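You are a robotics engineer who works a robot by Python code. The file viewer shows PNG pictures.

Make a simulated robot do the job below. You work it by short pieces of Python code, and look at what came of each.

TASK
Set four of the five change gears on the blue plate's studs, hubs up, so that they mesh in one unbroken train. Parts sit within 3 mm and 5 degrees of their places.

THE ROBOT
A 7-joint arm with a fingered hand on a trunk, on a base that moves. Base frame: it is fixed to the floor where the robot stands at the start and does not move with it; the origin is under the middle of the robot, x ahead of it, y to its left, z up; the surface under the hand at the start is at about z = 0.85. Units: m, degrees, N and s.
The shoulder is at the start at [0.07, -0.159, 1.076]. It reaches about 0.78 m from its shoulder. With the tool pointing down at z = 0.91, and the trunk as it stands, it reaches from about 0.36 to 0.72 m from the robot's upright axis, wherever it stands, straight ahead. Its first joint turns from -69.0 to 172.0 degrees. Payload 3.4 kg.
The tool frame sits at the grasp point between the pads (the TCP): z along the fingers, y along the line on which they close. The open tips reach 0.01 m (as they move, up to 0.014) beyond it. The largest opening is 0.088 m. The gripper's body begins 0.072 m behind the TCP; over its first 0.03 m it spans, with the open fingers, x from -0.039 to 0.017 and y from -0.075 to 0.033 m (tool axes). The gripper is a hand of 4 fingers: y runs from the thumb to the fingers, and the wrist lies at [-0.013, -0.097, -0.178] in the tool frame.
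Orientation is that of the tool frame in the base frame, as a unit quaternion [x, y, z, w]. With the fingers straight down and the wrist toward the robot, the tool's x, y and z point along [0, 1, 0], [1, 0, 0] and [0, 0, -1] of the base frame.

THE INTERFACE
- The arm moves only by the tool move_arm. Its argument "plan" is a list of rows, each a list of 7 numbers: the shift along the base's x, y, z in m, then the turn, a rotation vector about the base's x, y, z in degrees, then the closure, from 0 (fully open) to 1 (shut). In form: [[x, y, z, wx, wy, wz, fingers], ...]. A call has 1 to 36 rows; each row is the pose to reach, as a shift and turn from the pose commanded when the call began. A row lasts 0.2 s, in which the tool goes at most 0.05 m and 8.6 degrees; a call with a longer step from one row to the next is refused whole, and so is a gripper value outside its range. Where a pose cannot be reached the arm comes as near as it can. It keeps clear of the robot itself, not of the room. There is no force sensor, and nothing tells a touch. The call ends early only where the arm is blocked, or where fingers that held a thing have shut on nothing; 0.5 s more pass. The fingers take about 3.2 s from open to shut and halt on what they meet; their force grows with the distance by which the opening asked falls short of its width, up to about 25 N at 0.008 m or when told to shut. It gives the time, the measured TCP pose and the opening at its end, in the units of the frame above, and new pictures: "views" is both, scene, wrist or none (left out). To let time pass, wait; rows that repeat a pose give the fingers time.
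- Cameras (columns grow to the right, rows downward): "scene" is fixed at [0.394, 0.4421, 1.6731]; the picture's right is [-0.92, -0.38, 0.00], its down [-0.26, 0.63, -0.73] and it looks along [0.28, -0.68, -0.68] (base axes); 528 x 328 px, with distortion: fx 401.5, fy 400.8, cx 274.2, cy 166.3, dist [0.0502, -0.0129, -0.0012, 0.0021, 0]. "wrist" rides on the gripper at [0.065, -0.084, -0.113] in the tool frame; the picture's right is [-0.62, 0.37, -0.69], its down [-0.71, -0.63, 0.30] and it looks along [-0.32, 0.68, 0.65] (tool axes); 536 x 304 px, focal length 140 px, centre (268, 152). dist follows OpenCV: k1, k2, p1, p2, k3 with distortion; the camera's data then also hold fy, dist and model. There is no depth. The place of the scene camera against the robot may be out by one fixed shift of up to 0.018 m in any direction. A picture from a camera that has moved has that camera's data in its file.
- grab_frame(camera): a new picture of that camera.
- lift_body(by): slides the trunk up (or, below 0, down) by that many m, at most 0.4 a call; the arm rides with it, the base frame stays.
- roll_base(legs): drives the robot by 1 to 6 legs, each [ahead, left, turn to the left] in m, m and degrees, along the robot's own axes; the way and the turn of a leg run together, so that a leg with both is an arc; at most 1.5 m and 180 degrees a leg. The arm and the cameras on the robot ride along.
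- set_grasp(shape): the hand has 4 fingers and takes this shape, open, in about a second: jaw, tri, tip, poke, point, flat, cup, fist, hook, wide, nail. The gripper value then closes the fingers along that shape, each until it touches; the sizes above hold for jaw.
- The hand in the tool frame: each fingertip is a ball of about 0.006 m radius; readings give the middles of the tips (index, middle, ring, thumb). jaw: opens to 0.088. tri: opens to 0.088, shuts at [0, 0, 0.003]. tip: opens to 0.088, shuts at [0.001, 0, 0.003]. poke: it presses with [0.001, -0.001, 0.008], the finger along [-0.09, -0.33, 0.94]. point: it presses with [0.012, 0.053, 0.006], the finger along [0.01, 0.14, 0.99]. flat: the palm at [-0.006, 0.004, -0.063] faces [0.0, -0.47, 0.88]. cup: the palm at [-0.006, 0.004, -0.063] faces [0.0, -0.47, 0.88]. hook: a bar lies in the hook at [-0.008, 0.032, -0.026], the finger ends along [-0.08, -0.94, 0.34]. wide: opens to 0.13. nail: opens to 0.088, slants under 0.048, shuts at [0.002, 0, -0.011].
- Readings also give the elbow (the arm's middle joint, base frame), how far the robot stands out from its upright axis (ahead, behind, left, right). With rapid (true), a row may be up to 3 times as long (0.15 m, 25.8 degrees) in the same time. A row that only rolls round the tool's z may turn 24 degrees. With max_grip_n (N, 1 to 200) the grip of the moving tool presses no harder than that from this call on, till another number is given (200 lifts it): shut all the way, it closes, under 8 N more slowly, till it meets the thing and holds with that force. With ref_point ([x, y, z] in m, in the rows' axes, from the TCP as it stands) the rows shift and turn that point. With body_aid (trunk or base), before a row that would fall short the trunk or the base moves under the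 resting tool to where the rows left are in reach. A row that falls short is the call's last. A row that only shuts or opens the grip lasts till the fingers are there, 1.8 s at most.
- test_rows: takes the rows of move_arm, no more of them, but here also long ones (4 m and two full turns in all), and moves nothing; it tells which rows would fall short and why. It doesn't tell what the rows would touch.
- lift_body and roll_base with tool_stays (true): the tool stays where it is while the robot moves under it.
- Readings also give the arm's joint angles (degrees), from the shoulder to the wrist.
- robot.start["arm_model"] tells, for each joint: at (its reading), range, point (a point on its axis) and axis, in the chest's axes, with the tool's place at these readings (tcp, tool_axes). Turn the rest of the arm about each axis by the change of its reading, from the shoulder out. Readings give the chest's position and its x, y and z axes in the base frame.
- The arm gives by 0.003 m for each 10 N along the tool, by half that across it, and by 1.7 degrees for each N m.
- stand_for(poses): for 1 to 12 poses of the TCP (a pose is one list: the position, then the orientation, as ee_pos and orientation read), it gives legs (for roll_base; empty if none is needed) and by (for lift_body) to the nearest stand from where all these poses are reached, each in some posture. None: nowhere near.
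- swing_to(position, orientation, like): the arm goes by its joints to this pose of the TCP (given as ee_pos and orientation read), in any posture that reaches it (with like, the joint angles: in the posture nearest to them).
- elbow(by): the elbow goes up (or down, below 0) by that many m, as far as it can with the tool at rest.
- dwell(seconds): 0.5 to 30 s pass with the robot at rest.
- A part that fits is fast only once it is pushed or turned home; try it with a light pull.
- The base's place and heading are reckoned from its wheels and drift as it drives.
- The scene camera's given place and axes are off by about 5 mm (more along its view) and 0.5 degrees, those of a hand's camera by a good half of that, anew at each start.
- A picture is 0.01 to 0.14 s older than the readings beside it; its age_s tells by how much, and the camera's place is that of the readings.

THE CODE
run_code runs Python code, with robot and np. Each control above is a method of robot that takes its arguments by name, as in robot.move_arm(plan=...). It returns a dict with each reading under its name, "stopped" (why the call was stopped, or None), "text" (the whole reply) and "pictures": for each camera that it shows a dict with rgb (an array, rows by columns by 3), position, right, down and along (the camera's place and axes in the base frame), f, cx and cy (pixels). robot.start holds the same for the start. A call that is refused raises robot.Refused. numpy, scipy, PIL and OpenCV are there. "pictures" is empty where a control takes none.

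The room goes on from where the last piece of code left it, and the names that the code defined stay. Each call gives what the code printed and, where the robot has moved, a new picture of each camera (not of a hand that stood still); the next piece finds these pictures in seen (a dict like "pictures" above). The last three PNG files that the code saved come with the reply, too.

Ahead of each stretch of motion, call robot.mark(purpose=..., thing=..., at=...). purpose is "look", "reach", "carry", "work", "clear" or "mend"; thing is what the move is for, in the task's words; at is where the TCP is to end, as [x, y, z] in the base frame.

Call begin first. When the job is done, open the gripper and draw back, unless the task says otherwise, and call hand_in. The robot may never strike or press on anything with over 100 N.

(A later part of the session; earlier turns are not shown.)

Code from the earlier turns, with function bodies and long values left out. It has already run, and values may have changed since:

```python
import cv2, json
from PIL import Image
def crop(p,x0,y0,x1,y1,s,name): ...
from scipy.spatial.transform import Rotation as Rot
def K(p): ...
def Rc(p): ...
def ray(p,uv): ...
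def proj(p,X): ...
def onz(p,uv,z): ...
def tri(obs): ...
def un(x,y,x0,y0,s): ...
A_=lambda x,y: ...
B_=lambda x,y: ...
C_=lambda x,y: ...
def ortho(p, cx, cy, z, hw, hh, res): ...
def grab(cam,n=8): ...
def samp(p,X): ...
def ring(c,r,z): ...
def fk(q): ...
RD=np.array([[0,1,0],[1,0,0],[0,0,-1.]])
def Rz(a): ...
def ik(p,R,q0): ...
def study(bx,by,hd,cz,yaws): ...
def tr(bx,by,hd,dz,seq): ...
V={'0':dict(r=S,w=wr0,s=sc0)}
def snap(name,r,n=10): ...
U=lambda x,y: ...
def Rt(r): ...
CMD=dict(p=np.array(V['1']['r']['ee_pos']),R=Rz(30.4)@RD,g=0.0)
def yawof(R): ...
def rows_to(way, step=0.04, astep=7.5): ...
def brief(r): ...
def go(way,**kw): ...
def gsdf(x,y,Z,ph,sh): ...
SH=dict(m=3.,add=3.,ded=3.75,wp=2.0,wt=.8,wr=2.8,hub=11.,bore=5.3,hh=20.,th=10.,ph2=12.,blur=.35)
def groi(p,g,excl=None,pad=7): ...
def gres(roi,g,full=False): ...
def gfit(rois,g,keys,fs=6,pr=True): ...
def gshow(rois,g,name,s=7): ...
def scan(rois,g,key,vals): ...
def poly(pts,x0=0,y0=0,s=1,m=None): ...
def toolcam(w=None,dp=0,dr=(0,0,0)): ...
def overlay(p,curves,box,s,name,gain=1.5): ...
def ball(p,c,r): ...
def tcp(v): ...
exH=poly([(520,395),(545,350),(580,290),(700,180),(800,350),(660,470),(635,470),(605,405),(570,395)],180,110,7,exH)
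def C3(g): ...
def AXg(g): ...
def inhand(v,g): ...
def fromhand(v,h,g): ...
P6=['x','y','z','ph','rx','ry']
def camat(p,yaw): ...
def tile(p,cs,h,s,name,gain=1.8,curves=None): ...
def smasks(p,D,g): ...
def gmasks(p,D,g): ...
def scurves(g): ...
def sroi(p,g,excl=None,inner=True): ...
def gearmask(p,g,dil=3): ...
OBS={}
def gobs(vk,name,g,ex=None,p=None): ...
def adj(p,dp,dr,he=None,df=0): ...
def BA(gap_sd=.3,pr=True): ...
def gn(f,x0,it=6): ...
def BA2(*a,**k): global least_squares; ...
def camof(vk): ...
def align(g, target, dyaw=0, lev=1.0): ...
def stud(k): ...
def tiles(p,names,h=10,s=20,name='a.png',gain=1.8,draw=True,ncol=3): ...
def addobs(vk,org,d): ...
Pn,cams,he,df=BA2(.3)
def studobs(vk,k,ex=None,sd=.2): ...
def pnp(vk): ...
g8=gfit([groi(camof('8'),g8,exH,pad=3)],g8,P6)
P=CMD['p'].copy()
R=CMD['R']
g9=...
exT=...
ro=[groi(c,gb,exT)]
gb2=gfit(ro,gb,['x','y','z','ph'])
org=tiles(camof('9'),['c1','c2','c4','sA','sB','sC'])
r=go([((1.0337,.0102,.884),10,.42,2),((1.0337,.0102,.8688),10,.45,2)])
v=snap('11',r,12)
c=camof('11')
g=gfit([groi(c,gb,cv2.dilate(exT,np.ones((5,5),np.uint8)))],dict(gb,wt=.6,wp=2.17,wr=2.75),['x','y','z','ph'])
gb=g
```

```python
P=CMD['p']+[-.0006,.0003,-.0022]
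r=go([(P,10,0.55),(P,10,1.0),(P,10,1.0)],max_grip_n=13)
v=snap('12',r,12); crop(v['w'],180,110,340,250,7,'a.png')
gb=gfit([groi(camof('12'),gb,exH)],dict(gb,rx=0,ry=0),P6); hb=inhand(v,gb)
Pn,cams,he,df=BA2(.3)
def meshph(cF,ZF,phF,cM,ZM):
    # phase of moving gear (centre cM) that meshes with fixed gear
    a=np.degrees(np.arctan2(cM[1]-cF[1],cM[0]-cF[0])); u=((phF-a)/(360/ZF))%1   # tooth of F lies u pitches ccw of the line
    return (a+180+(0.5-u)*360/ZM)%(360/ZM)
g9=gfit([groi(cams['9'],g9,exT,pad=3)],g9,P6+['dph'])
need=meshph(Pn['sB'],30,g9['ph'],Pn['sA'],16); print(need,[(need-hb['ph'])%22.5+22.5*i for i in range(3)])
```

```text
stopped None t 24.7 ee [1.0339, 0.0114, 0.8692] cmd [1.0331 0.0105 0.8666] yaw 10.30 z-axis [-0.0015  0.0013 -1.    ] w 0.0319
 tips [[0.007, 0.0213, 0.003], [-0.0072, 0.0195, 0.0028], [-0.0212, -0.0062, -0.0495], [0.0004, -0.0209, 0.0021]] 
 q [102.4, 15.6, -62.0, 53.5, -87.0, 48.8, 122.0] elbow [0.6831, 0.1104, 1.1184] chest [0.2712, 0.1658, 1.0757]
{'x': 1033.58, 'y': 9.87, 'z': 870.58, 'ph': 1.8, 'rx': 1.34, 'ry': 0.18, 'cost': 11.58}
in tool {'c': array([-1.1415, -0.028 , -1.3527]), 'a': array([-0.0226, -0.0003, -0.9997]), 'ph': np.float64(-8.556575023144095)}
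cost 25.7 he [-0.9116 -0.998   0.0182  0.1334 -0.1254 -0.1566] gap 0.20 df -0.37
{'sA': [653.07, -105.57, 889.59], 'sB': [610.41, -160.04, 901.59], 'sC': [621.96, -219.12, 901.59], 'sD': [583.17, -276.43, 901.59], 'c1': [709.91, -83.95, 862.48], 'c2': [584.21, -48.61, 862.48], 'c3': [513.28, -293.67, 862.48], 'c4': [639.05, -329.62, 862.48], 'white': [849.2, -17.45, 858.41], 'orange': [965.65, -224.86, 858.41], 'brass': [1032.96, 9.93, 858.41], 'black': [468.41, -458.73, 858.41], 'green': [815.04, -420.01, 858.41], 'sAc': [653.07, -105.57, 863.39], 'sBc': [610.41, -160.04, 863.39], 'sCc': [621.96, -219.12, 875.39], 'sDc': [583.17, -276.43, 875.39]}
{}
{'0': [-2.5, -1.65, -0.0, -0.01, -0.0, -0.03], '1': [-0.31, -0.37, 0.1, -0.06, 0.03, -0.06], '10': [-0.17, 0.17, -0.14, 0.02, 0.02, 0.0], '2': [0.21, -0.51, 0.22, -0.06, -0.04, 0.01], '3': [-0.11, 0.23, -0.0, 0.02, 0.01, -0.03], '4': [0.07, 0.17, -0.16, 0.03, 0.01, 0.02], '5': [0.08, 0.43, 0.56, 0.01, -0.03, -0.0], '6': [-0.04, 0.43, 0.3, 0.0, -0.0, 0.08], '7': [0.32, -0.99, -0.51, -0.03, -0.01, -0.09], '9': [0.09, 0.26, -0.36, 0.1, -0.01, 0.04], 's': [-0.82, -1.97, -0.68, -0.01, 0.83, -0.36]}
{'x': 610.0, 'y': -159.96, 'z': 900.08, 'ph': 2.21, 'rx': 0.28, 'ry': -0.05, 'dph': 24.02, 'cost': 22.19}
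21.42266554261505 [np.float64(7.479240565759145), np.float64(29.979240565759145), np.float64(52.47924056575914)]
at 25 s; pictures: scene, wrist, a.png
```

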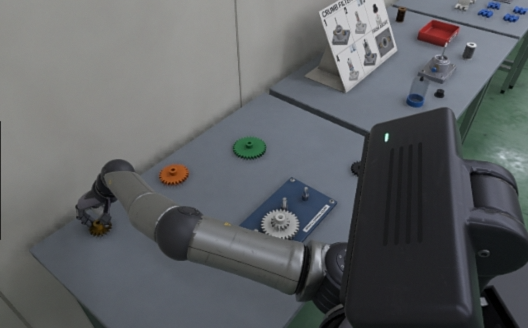

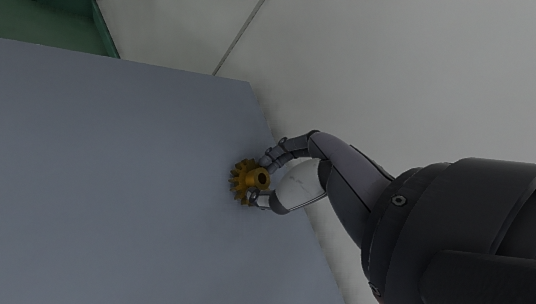

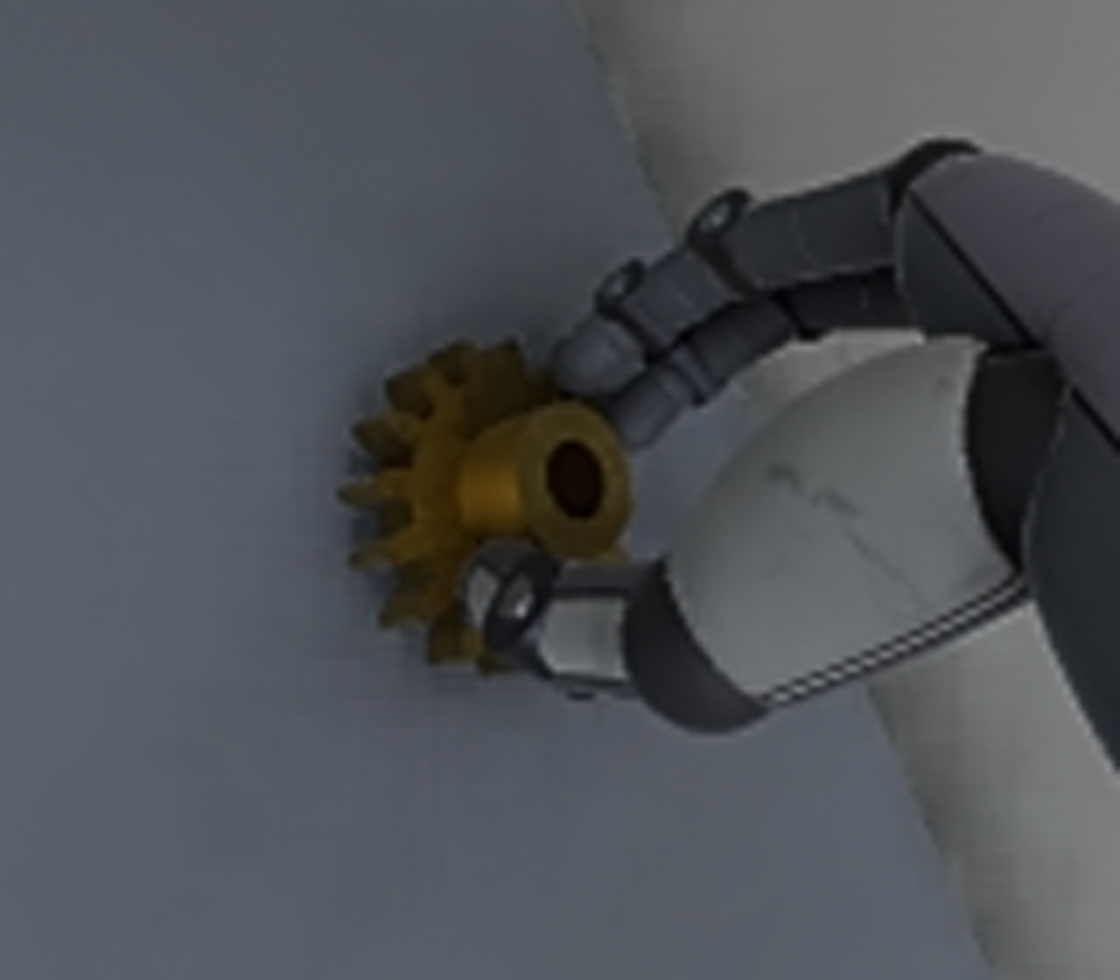

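```python
P=CMD['p'].copy()
r=go([(P,10,1.0,3)])
v=snap('13',r,12); crop(v['w'],180,110,340,250,7,'a.png')
gb=gfit([groi(camof('13'),gb,exH)],dict(gb,rx=0,ry=0),P6); hb=inhand(v,gb)
print([(need-hb['ph'])%22.5+22.5*i for i in range(3)])
```

```text
stopped None t 25.4 ee [1.0339, 0.0113, 0.8692] cmd [1.0331 0.0105 0.8666] yaw 10.30 z-axis [-0.0015  0.0013 -1.    ] w 0.032
 tips [[0.007, 0.0213, 0.003], [-0.0072, 0.0195, 0.0028], [-0.0207, -0.0045, -0.0497], [0.0004, -0.0209, 0.0021]] 
 q [102.4, 15.6, -62.0, 53.5, -87.0, 48.8, 122.0] elbow [0.6826, 0.1085, 1.1184] chest [0.2711, 0.1659, 1.0757]
{'x': 1032.16, 'y': 8.92, 'z': 870.55, 'ph': 1.49, 'rx': 1.24, 'ry': 0.3, 'cost': 11.4}
in tool {'c': array([-1.83  , -1.6192, -1.3168]), 'a': array([-0.0213,  0.0022, -0.9998]), 'ph': np.float64(-8.858151476420183)}
[np.float64(7.780817019035233), np.float64(30.280817019035233), np.float64(52.78081701903523)]
at 25 s; pictures: scene, wrist, a.png
```

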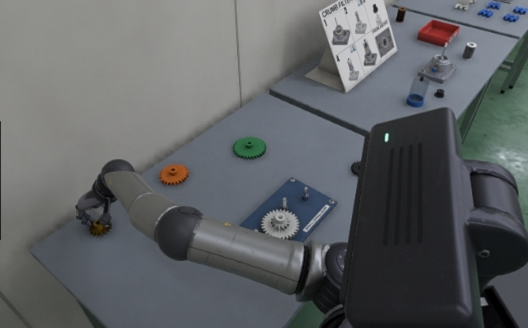

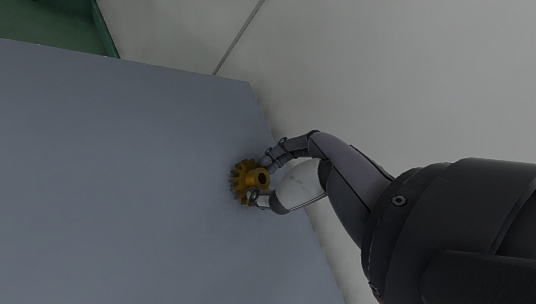

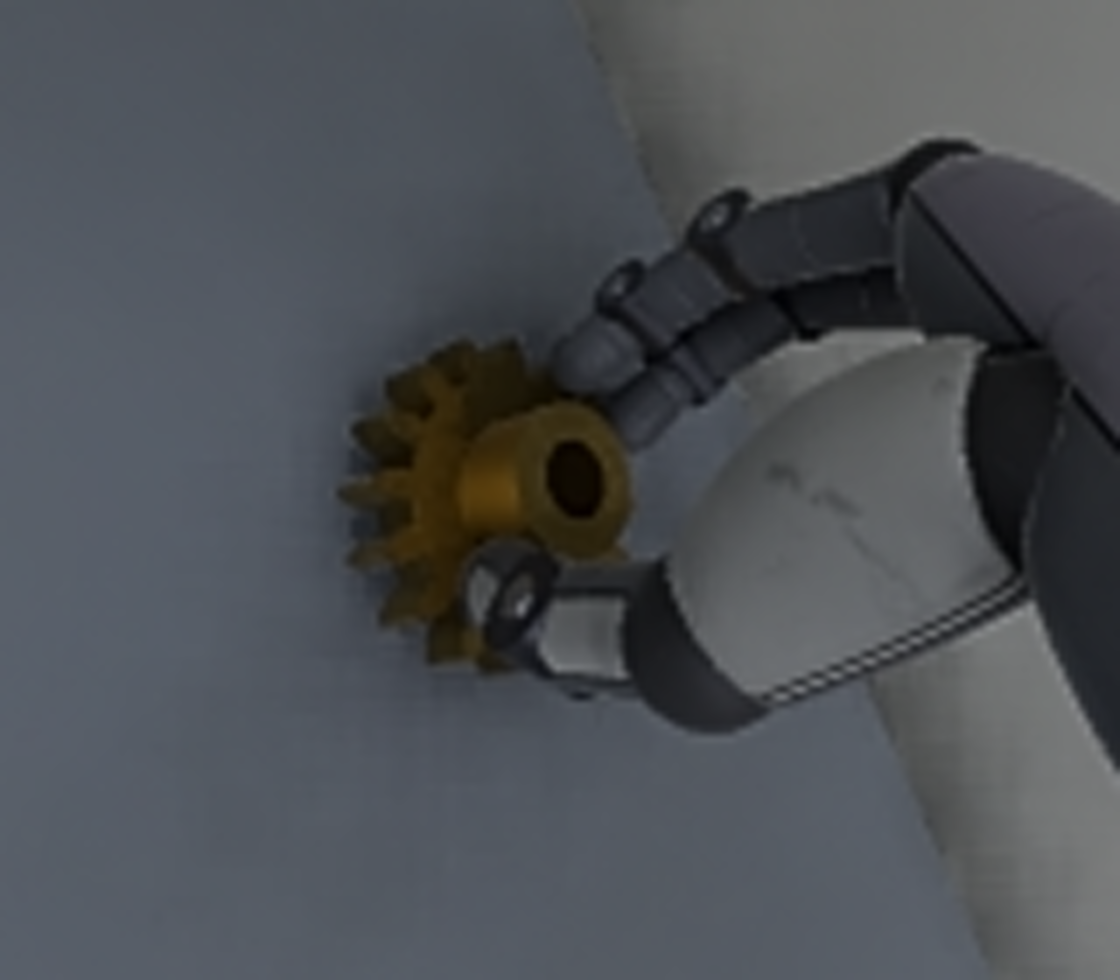

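```python
print(r['text'])
r=go([(P,10,0.95)],max_grip_n=16)
v=snap('14',r,12); crop(v['w']['rgbf']*1.8,210,135,300,220,12,'a.png')
```

```text
t: 25.4
ee_pos: [1.0339, 0.0113, 0.8692]
orientation: [0.641, 0.768, 0.0, -0.001]
width: 0.032
shape: tri
fingertips: [[0.007, 0.0213, 0.003], [-0.0072, 0.0195, 0.0028], [-0.0207, -0.0045, -0.0497], [0.0004, -0.0209, 0.0021]]
joint angles: [102.4, 15.6, -62.0, 53.5, -87.0, 48.8, 122.0]
elbow: [0.6826, 0.1085, 1.1184]
joints allow a turn about the tool's z of: [30.0, -30.0]
trunk travel left (down, up): [-0.698, 0.142]
robot x, y, heading: [0.27, 0.1675, 30.3]
stands out: [0.63, 0.248, 0.263, 0.564]
chest position: [0.2711, 0.1659, 1.0757]
chest axes: [[0.8633, 0.5047, -0.0007], [-0.5047, 0.8633, 0.0012], [0.0012, -0.0007, 1.0]]
stopped None t 25.8 ee [1.0339, 0.0113, 0.8692] cmd [1.0331 0.0105 0.8666] yaw 10.30 z-axis [-0.0015  0.0013 -1.    ] w 0.032
 tips [[0.007, 0.0213, 0.003], [-0.0072, 0.0195, 0.0028], [-0.0207, -0.0045, -0.0497], [0.0004, -0.0209, 0.0021]] 
 q [102.4, 15.6, -62.0, 53.5, -87.0, 48.8, 122.0] elbow [0.6826, 0.1085, 1.1184] chest [0.2711, 0.166, 1.0757]
at 26 s; pictures: scene, wrist, a.png
```

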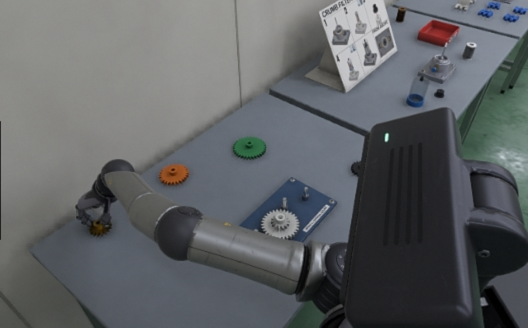

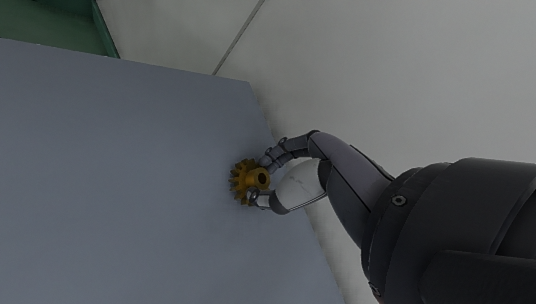

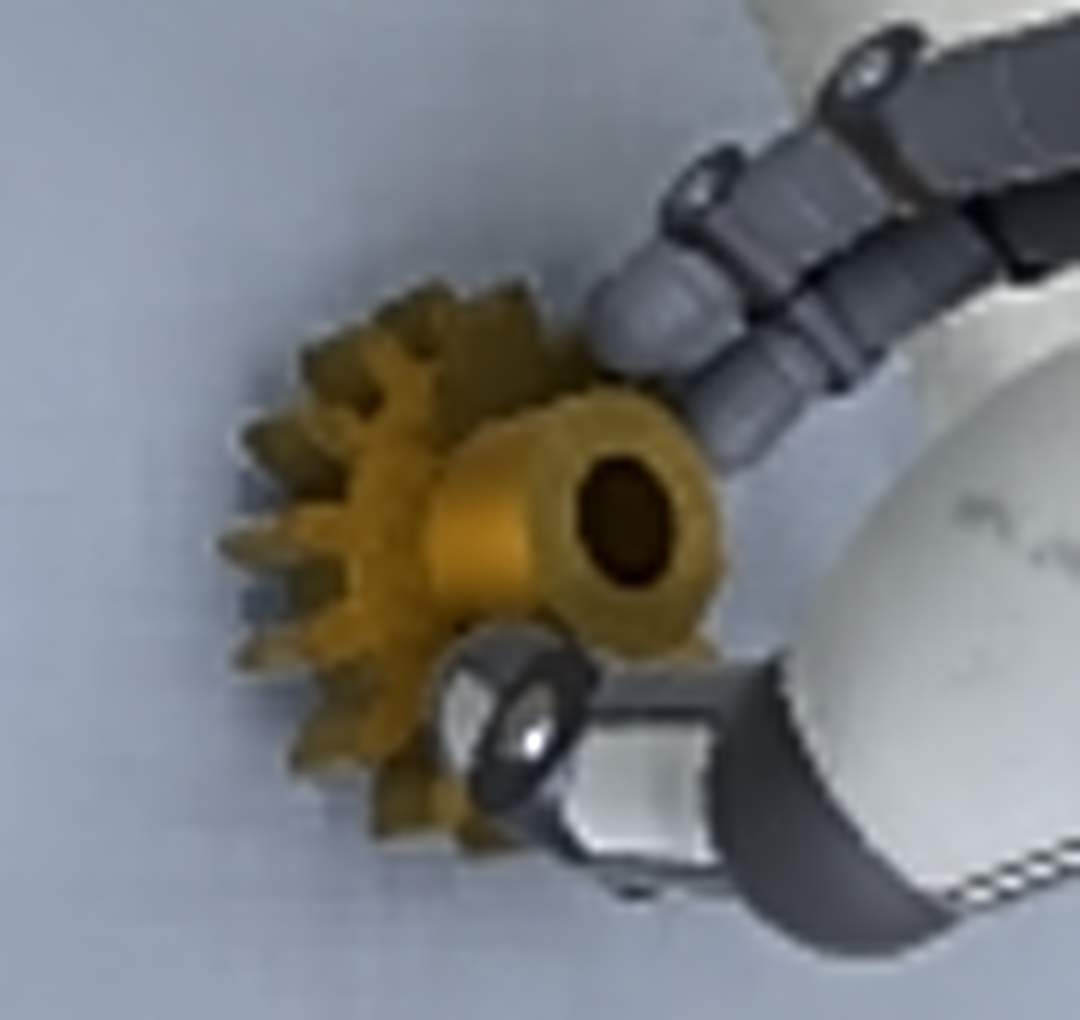

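```python
robot.mark(purpose='mend',thing='brass change gear',at=[1.034,0.011,0.8715])
P=CMD['p']+[0,0,.0026]
r=go([(P,10,0.57),(P,10,0.57),(P,10,1.0)],max_grip_n=13)
v=snap('15',r,12); crop(v['w']['rgbf']*1.8,210,135,300,220,12,'a.png')
gb=gfit([groi(camof('15'),gb,exH)],dict(gb,rx=0,ry=0),P6); hb=inhand(v,gb)
```

```text
stopped None t 28.9 ee [1.0325, 0.0109, 0.8708] cmd [1.0331 0.0105 0.8692] yaw 10.23 z-axis [-0.0031  0.0026 -1.    ] w 0.0159
 tips [[0.0077, 0.0105, 0.0032], [-0.0073, 0.0086, 0.0031], [-0.0209, -0.0048, -0.0552], [0.0001, -0.0181, 0.0018]] 
 q [102.8, 15.3, -62.1, 54.4, -87.0, 48.8, 121.6] elbow [0.6836, 0.1115, 1.1203] chest [0.2718, 0.1657, 1.0757]
{'x': 1031.15, 'y': 9.9, 'z': 870.48, 'ph': 3.32, 'rx': 1.17, 'ry': -0.36, 'cost': 10.25}
in tool {'c': array([-0.9307, -2.2227, -0.2906]), 'a': array([-0.0191, -0.0114, -0.9998]), 'ph': np.float64(-6.823566589194547)}
at 29 s; pictures: scene, wrist, a.png
```

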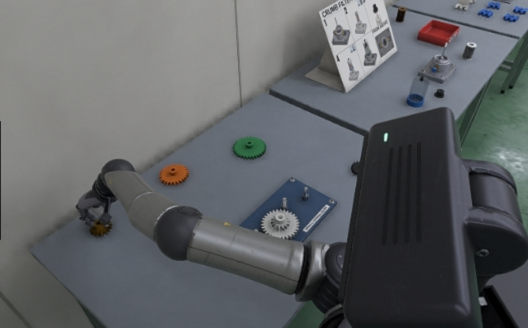

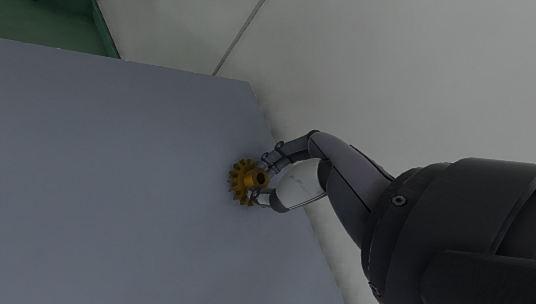

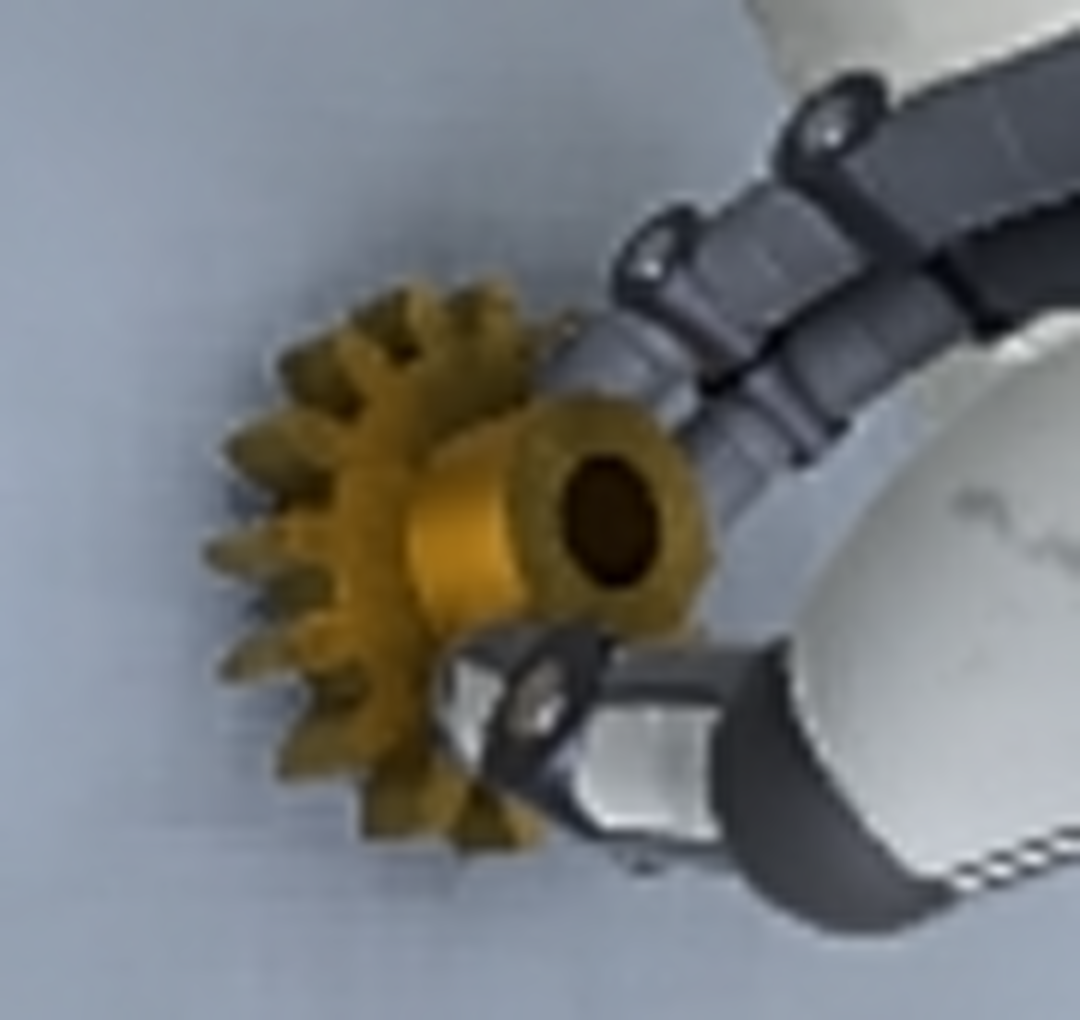

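```python
robot.mark(purpose='carry',thing='brass change gear',at=[0.654,-0.104,0.888])
P=CMD['p'].copy(); Rg=Rz(28.3)@RD; Pg=(np.r_[Pn['sA'][:2],923.]-Rg@hb['c'])/1000
r=go([(P+[0,0,.008],10,1),(P+[-.004,-.001,.035],10,1),((.99,-.002,.935),12,1,2),(Pg+[.04,.012,.014],27,1,8),(Pg+[.008,.002,.003],28.3,1),(Pg,28.3,1)])
v=snap('16',r,20); crop(v['w']['rgbf']*1.3,100,100,340,304,5,'b.png')
g=fromhand(v,hb,gb); gb=gfit([groi(camof('16'),g,exH,pad=3)],g,P6); hb=inhand(v,gb)
org=tiles(camof('16'),['c1','c2','c4','sB','sC','sD'])
```

```text
stopped None t 33.0 ee [0.6555, -0.1025, 0.9237] cmd [ 0.6546 -0.1037  0.9227] yaw 27.99 z-axis [-0.0021 -0.0034 -1.    ] w 0.0142
 tips [[0.0069, 0.0106, 0.0031], [-0.0075, 0.0096, 0.0024], [-0.0197, -0.0038, -0.0552], [-0.0015, -0.019, 0.0025]] 
 q [142.5, 12.3, -88.2, 133.7, -96.5, 74.8, 36.6] elbow [0.5966, 0.0687, 1.2877] chest [0.2691, 0.1661, 1.0768]
{'x': 652.5, 'y': -104.16, 'z': 927.52, 'ph': 22.58, 'rx': 0.29, 'ry': 0.39, 'cost': 32.13}
in tool {'c': array([-0.1521, -3.0954, -2.335 ]), 'a': array([-0.0114,  0.0014, -0.9999]), 'ph': np.float64(-5.46065135012315)}
{'c1': [212.0, 213.0], 'c2': [611.0, 207.0], 'sB': [1000.0, 203.0], 'sC': [203.0, 613.0]}
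at 33 s; pictures: scene, wrist, b.png, a.png
```

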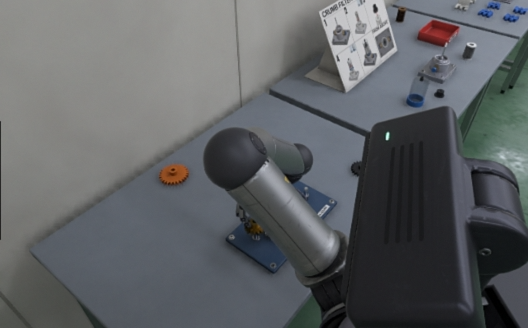

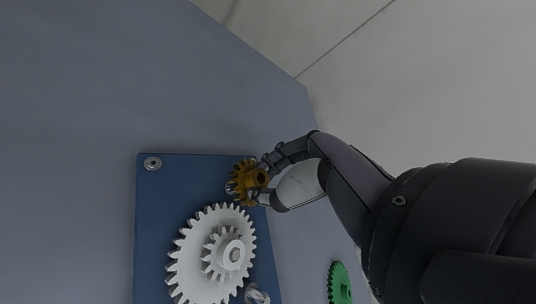

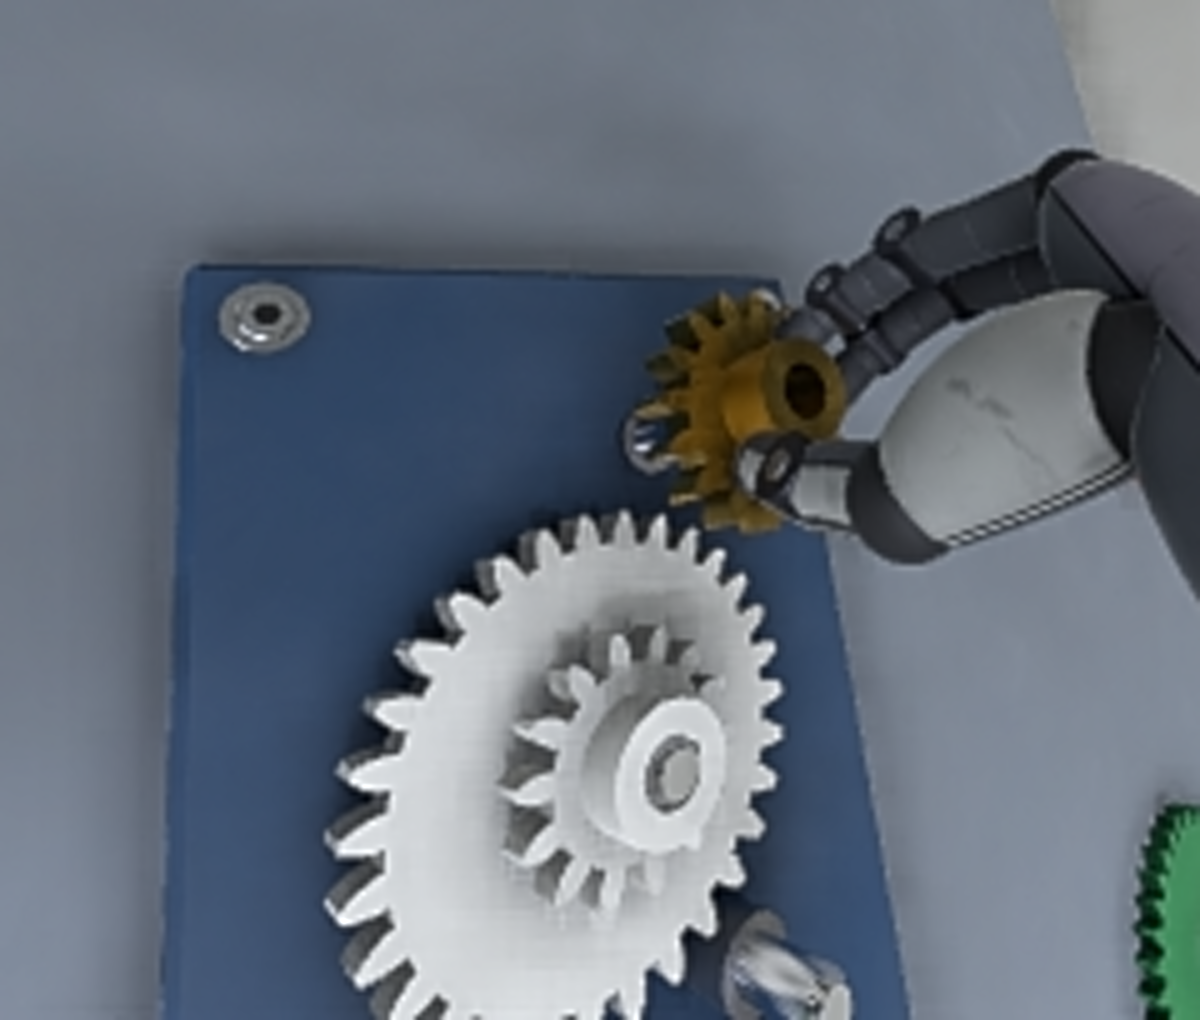

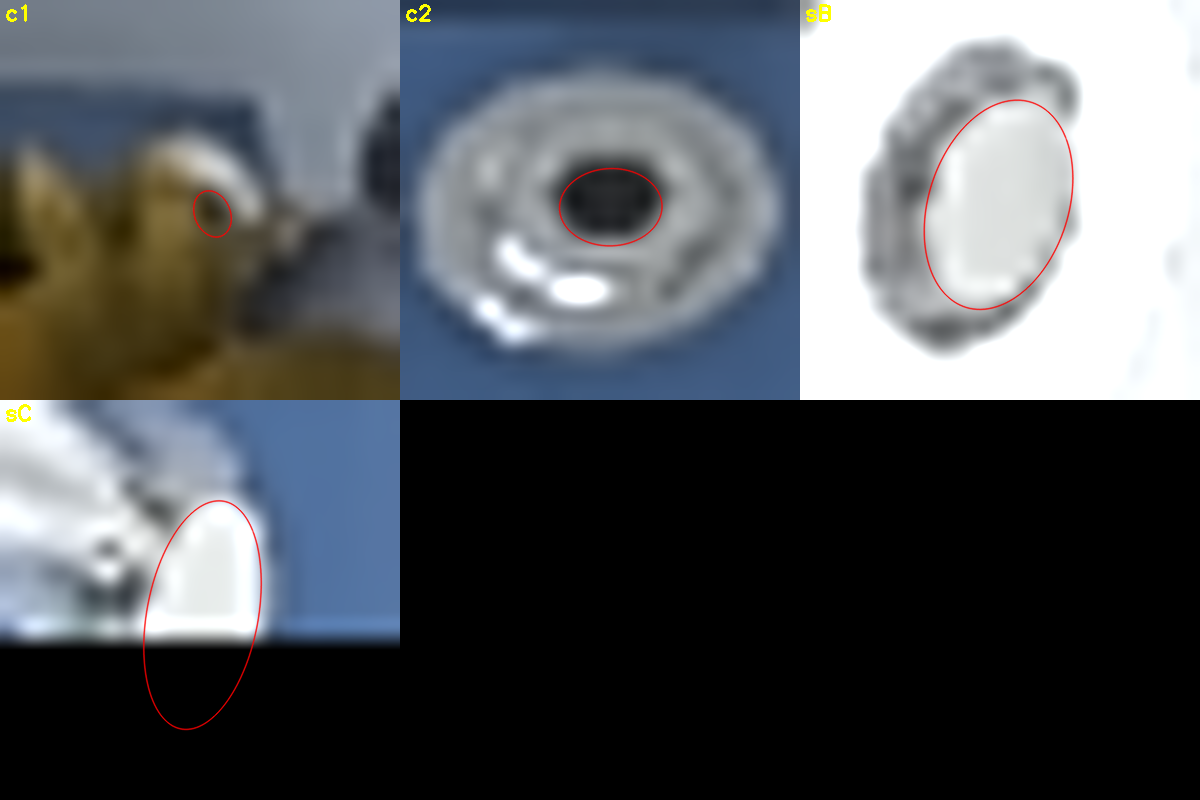

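```python
c=camof('16')
exB=np.maximum(gearmask(c,gb,5),exH)
gW=gfit([groi(c,g9,np.maximum(exB,poly([(690,900),(790,890),(880,980),(880,1030),(690,1030)],100,100,5)),pad=3)],dict(g9,rx=0,ry=0),['x','y','z','ph','dph'])
OBS['16','gB']=(proj(c,(C3(gW)-[0,0,26])/1000),.2); addobs('16',org,{'c2':(609,197,.2),'sB':(999,199,.3)})
gA=stud('sA'); gA=gfit([sroi(c,gA,gearmask(c,gb,3))],gA,['x','y']); print(C3(gA)-Pn['sA']); OBS['16','sAc']=(proj(c,(C3(gA)-[0,0,gA['L']])/1000),.3)
c16=pnp('16')
gW=gfit([groi(c16,gW,np.maximum(exB,poly([(690,900),(790,890),(880,980),(880,1030),(690,1030)],100,100,5)),pad=3)],gW,['x','y','z','ph','dph'])
def chroma(p,wv=(1,0,-1)):
    q=dict(p); im=p['rgbf']; a=im@np.array(wv,np.float32); q['rgbf']=np.stack([a,a,a],-1)+80; return q
exC=poly([(615,400),(680,390),(680,480),(615,480)],100,100,5,exH); exC=poly([(745,280),(790,280),(790,330),(745,320)],100,100,5,exC); exC=np.maximum(exC,gearmask(c16,gW,3))
exC=poly([(725,440),(760,425),(800,430),(800,520),(770,520),(728,490)],100,100,5,exC); exC=poly([(815,320),(900,320),(900,450),(815,450),(848,400)],100,100,5,exC)
for pp in(c16,chroma(c16)):
  for keys in(P6,P6+['wp','wt','wr']):
    ro=[groi(pp,gb,exC,pad=3)]; g=gfit(ro,gb,keys); print('   bottom-stud',C3(g)-24*AXg(g)-Pn['sA'])
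ro=[groi(c16,gb,exC,pad=3)]; gb=gfit(ro,gb,P6); gshow(ro,gb,'a.png',12)
print('need',meshph(Pn['sB'],30,gW['ph'],Pn['sA'],16))
Image.fromarray(np.clip(cv2.resize(np.hstack([V[k]['w']['rgbf'][150:215,222:280] for k in('15','16')]),None,fx=10,fy=10,interpolation=cv2.INTER_CUBIC)*2,0,255).astype(np.uint8)).save('b.png')
```

```text
{'x': 610.2, 'y': -159.32, 'z': 900.38, 'ph': 2.07, 'dph': 24.23, 'cost': 29.72}
{'x': 653.01, 'y': -105.24, 'cost': 9.17}
[-0.0576  0.324   0.    ]
pnp [ 0.0078 -0.3005 -0.2341 -0.0238  0.0038  0.0004] {'gB': [-0.05, 0.05], 'c2': [0.0, 0.07], 'sB': [0.01, -0.14], 'sAc': [0.11, -0.07]}
{'x': 610.2, 'y': -159.69, 'z': 900.17, 'ph': 2.07, 'dph': 24.23, 'cost': 29.41}
{'x': 653.36, 'y': -104.6, 'z': 926.29, 'ph': 21.7, 'rx': -0.46, 'ry': 1.06, 'cost': 16.62}
   bottom-stud [-0.1586  0.7764 12.7001]
{'x': 653.14, 'y': -104.58, 'z': 926.51, 'ph': 21.85, 'rx': -0.13, 'ry': 1.28, 'wp': 1.89, 'wt': 0.54, 'wr': 2.83, 'cost': 16.55}
   bottom-stud [-0.4643  0.9311 12.9245]
{'x': 653.17, 'y': -105.16, 'z': 926.47, 'ph': 22.34, 'rx': 1.39, 'ry': 0.25, 'cost': 10.68}
   bottom-stud [-0.0034  0.9898 12.8856]
{'x': 653.66, 'y': -105.15, 'z': 925.84, 'ph': 21.94, 'rx': 1.05, 'ry': 0.68, 'wp': 1.95, 'wt': 1.1, 'wr': 3.14, 'cost': 10.26}
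   bottom-stud [ 0.3082  0.8561 12.2491]
{'x': 653.36, 'y': -104.6, 'z': 926.29, 'ph': 21.7, 'rx': -0.46, 'ry': 1.06, 'cost': 16.62}
need 21.68550541171018
at 33 s; pictures: a.png, b.png
```

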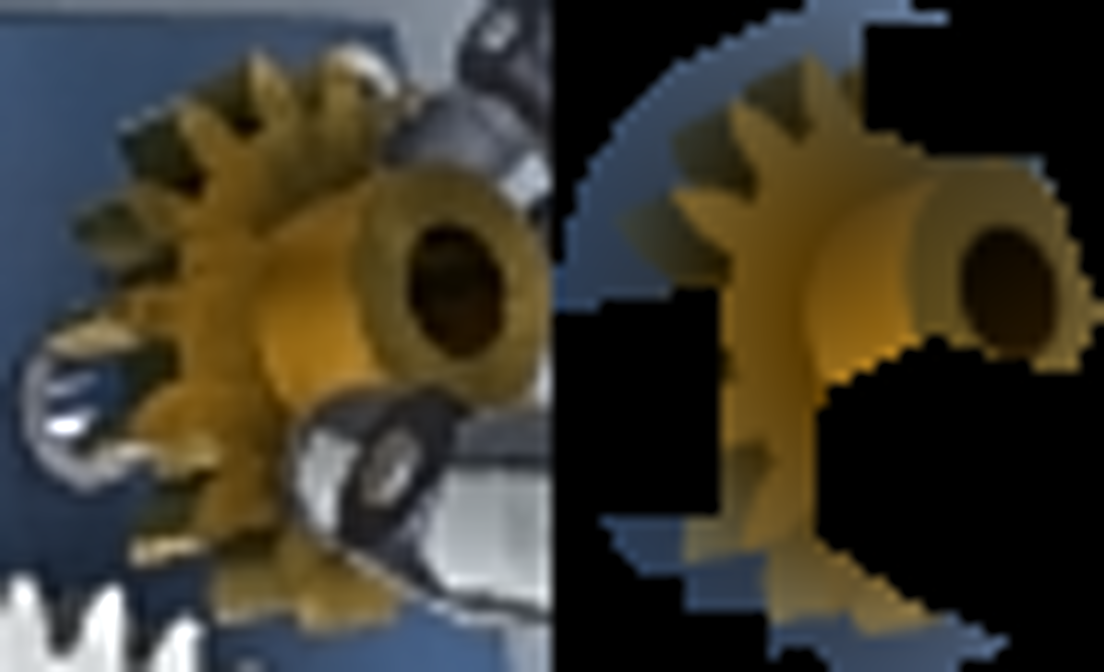

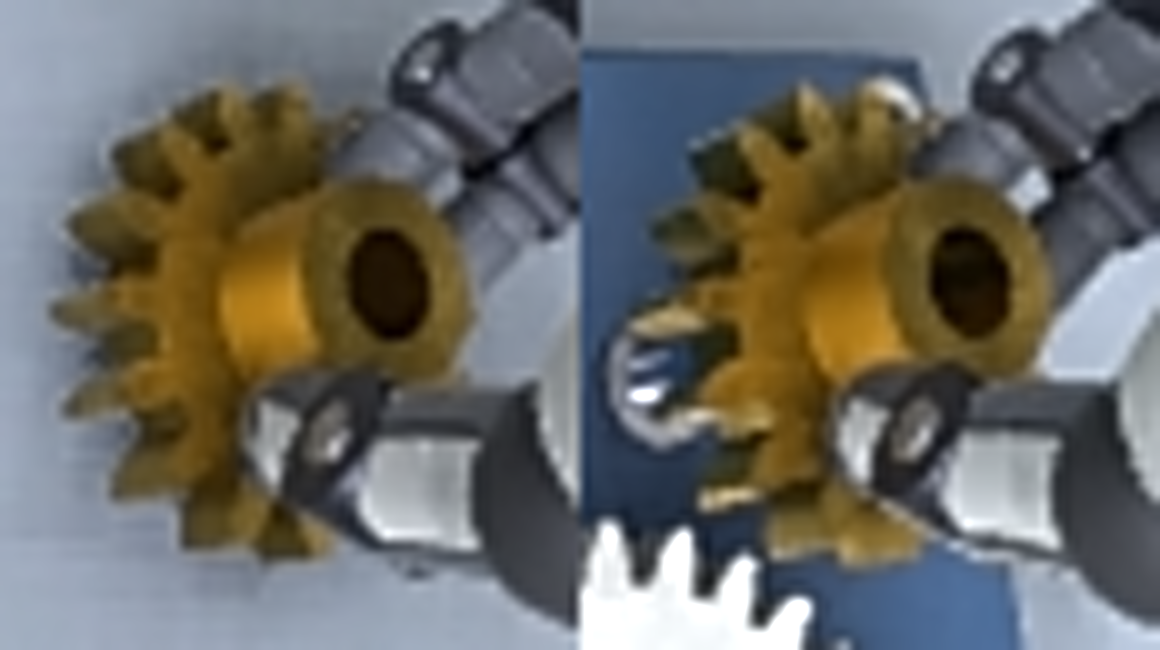

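```python
print(tcp(V['16'])[0]-CMD['p'])
hb=inhand(V['16'],gb)
P=CMD['p']+[.0005,-.0005,0]; R=CMD['R']
r=go([(P+[0,0,-.009],R,1,2),(P+[0,0,-.023],R,1,4)])
v=snap('17',r,20); crop(v['w']['rgbf']*1.3,100,100,340,304,5,'b.png'); print(tcp(v)[0]-CMD['p'])
c=camof('17'); g=fromhand(v,hb,gb)
exF=poly([(725,440),(760,425),(800,430),(800,520),(770,520),(728,490)],100,100,5,exH); exF=poly([(815,320),(900,320),(900,450),(815,450),(848,400)],100,100,5,exF)
def studmask(p,k):
    uv=proj(p,np.vstack(scurves(stud(k)))); m=np.zeros((304,536),np.uint8); cv2.fillConvexPoly(m,cv2.convexHull(np.round(uv).astype(np.int32)),1); return cv2.dilate(m,np.ones((5,5),np.uint8))
gW2=gfit([groi(c,gW,gearmask(c,g,5)|exF|studmask(c,'sC'),pad=3)],gW,['x','y','z','ph'])
gb=gfit([groi(c,g,exF|gearmask(c,gW2,3),pad=3)],g,P6); hb=inhand(v,gb); gfit([groi(chroma(c),g,exF|gearmask(c,gW2,3),pad=3)],g,P6)
print('bottom-stud',C3(gb)-24*AXg(gb)-Pn['sA']-(C3(gW2)-C3(gW)),'need',meshph(Pn['sB'],30,gW2['ph'],Pn['sA'],16))
```

```text
[0.0006 0.0011 0.0025]
in tool {'c': array([-0.9353, -2.538 , -1.1009]), 'a': array([-0.0054,  0.0179, -0.9998]), 'ph': np.float64(-6.338784627157484)}
stopped None t 34.7 ee [0.6558, -0.1037, 0.9009] cmd [ 0.6551 -0.1042  0.8997] yaw 27.99 z-axis [-0.0021 -0.0034 -1.    ] w 0.0143
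 tips [[0.0069, 0.0106, 0.0031], [-0.0075, 0.0096, 0.0024], [-0.0197, -0.0038, -0.0552], [-0.0012, -0.0175, 0.0023]] 
 q [141.8, 16.3, -85.2, 133.9, -93.0, 72.8, 32.5] elbow [0.6045, 0.0565, 1.2792] chest [0.2691, 0.1662, 1.0768]
[-0.0011  0.0007  0.0009]
{'x': 609.78, 'y': -159.29, 'z': 899.2, 'ph': 2.04, 'cost': 31.88}
{'x': 652.47, 'y': -105.25, 'z': 902.35, 'ph': 22.9, 'rx': -0.01, 'ry': 1.76, 'cost': 14.21}
in tool {'c': array([-0.8377, -2.1606, -1.7533]), 'a': array([-0.0167,  0.025 , -0.9995]), 'ph': np.float64(-5.102288694210248)}
{'x': 653.42, 'y': -105.6, 'z': 901.23, 'ph': 23.36, 'rx': 1.84, 'ry': 3.07, 'cost': 8.82}
bottom-stud [ -0.9214  -0.0734 -10.2649] need 21.744076319253622
at 35 s; pictures: scene, wrist, b.png
```

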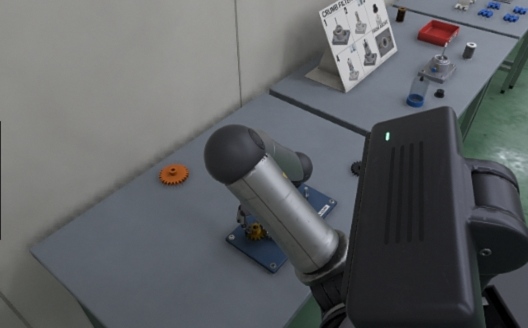

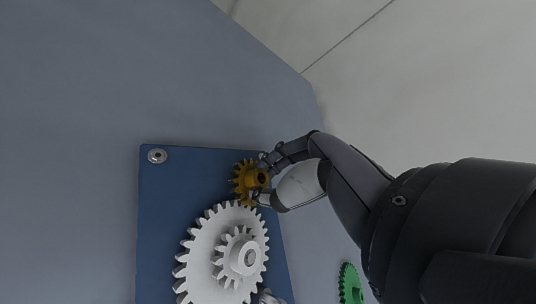

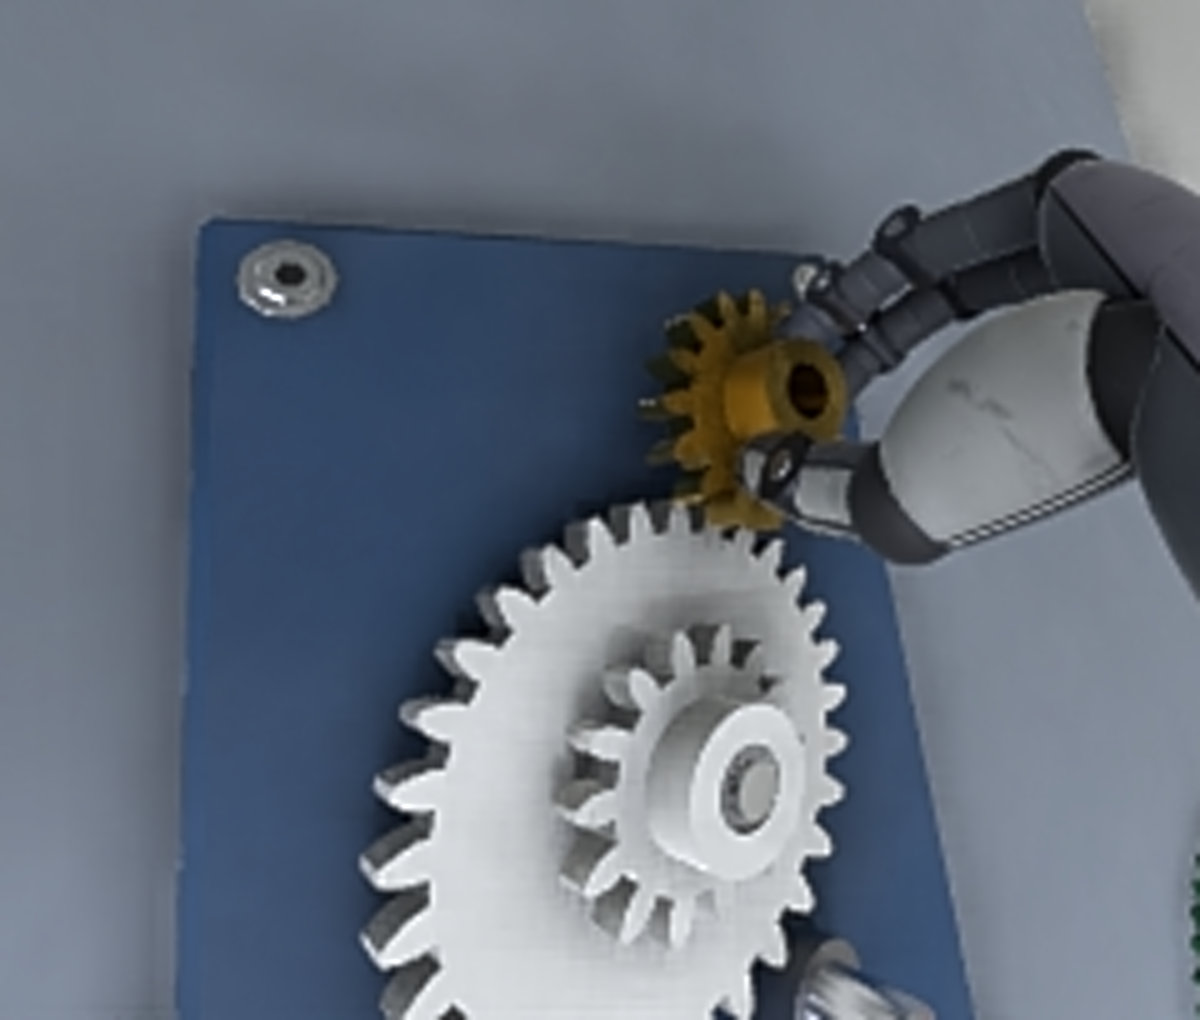

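```python
ex=exF|gearmask(c,gW2,3); d=C3(gW2)-C3(gW)
for pp in(c,chroma(c)):
    ro=[groi(pp,gb,ex,pad=3)]
    gfit(ro,dict(gb,rx=0,ry=0),['x','y','z','ph']); gfit(ro,dict(gb,rx=0,ry=1),['x','y','z','ph'])
    g=gfit(ro,dict(gb,rx=0,ry=0,x=Pn['sA'][0]+d[0],y=Pn['sA'][1]+d[1]),['z','ph'])
ro=[groi(c,gb,ex,pad=3)]; gshow(ro,gb,'a.png',12)
def outline(g,dz,Z=None,ph=None):
    Z=Z or g['Z']; ph=g['ph'] if ph is None else ph; rp=1.5*Z; pts=[]
    for i in range(Z+1):
        a=np.radians(ph+360*i/Z); Rm=np.array([[np.cos(a),-np.sin(a)],[np.sin(a),np.cos(a)]])
        for u,t in[(rp-3.75,-g['wr']),(rp,-g['wp']),(rp+3,-g['wt']),(rp+3,g['wt']),(rp,g['wp']),(rp-3.75,g['wr'])]: pts.append(np.r_[Rm@[u,t],-dz])
    return (Rot.from_rotvec(np.radians([g.get('rx',0),g.get('ry',0),0])).apply(pts)+C3(g))/1000
overlay(c,[outline(gb,14),outline(gW2,26)],(215,150,280,225),14,'b.png',1.8)
```

```text
{'x': 652.24, 'y': -105.17, 'z': 902.58, 'ph': 23.26, 'cost': 14.41}
{'x': 652.29, 'y': -105.23, 'z': 902.53, 'ph': 22.98, 'cost': 14.18}
{'z': 902.13, 'ph': 23.51, 'cost': 14.45}
{'x': 652.77, 'y': -105.27, 'z': 902.17, 'ph': 23.03, 'cost': 9.25}
{'x': 653.06, 'y': -105.27, 'z': 901.87, 'ph': 23.07, 'cost': 9.16}
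{'z': 902.42, 'ph': 23.14, 'cost': 9.28}
at 35 s; pictures: a.png, b.png
```

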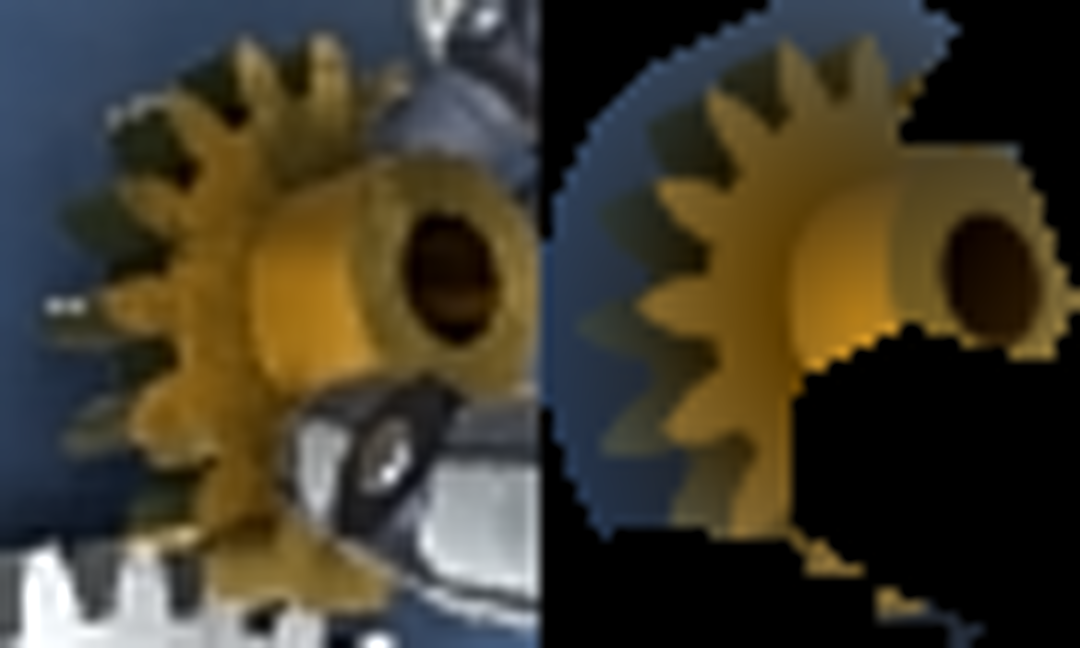

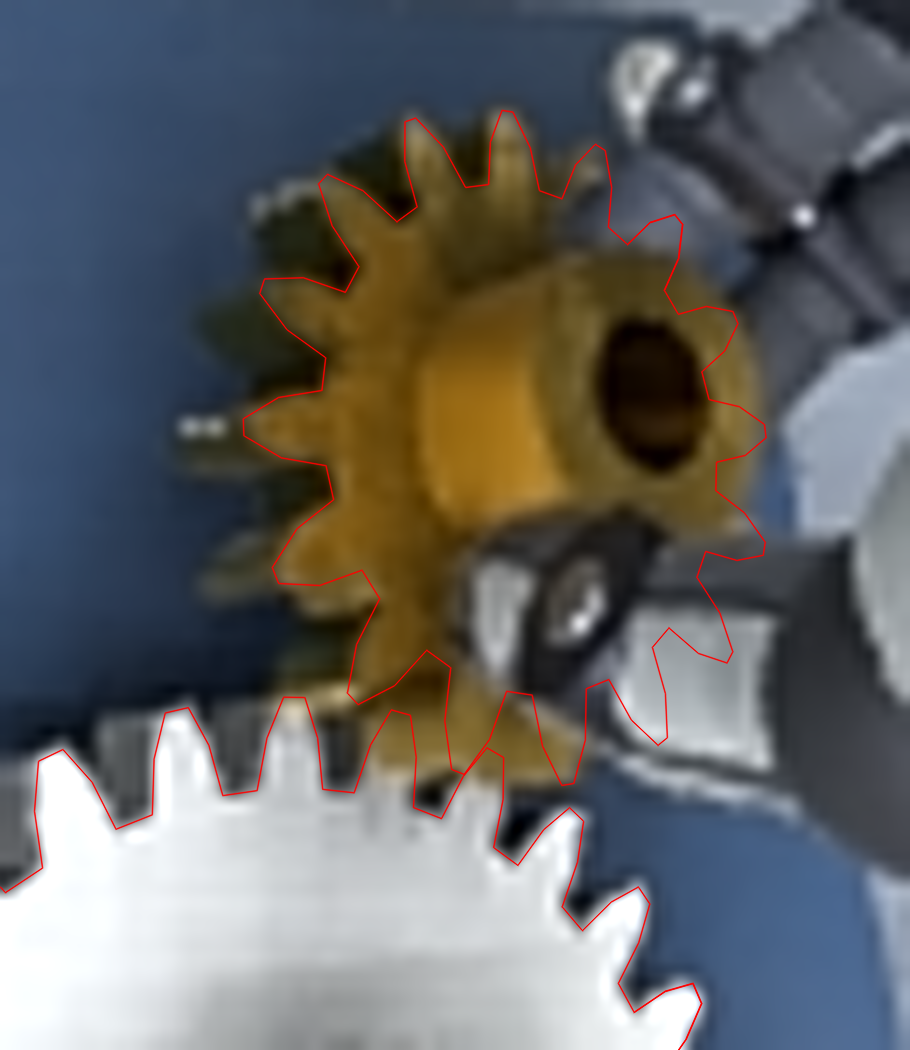

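```python
P=CMD['p']+[.0002,-.0002,0]; R=Rz(-1.4)@CMD['R']
r=go([(P+[0,0,-.002],R,1),(P+[0,0,-.010],R,1,4)])
def check(vk,gM,hM,gF,ref,k,kF,ZF,dph=0,extra=None,keys=['x','y','z','ph']):
    v=V[vk]; c=camof(vk); g=dict(fromhand(v,hM,gM),rx=0,ry=0); ex=exF if extra is None else exF|extra(c)
    f=gfit([groi(c,gF,gearmask(c,g,5)|ex,pad=3)],gF,['x','y','z','ph'])
    g=gfit([groi(c,g,ex|(gearmask(c,f,3)&(1-cv2.erode(gearmask(c,g,1),np.ones((3,3),np.uint8)))),pad=3)],g,keys); h=inhand(v,g)
    print('bottom-collar',C3(g)-24*AXg(g)-Pn[k+'c']-(C3(f)-ref),'need',meshph(Pn[kF],ZF,f['ph']+dph,Pn[k],g['Z']),'has',g['ph']%(360/g['Z']))
    return g,h,f
v=snap('18',r,16); crop(v['w']['rgbf']*1.3,100,100,340,304,5,'b.png')
refW=C3(gW)
gb,hb,gW2=check('18',gb,hb,gW2,refW,'sA','sB',30,extra=lambda c:studmask(c,'sC'))
```

```text
stopped None t 36.3 ee [0.6549, -0.1036, 0.8911] cmd [ 0.6553 -0.1044  0.8897] yaw 27.07 z-axis [-0.0027 -0.0007 -1.    ] w 0.0138
 tips [[0.0077, 0.0112, 0.0036], [-0.0075, 0.0096, 0.0024], [-0.0197, -0.0038, -0.0552], [0.0, -0.0174, 0.0016]] 
 q [141.4, 17.9, -83.9, 134.0, -91.0, 71.7, 31.3] elbow [0.6091, 0.0479, 1.2772] chest [0.2689, 0.1662, 1.0768]
{'x': 609.86, 'y': -160.3, 'z': 898.99, 'ph': 2.06, 'cost': 32.34}
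{'x': 652.6, 'y': -106.0, 'z': 891.24, 'ph': 22.01, 'cost': 18.01}
in tool {'c': array([ 0.0595, -1.6937, -1.2726]), 'a': array([-0.0009, -0.0025, -1.    ]), 'ph': np.float64(-4.9784398797149905)}
bottom-collar [-0.1301  0.1805  5.031 ] need 21.712359048848754 has 22.01106625138526
at 36 s; pictures: scene, wrist, b.png
```

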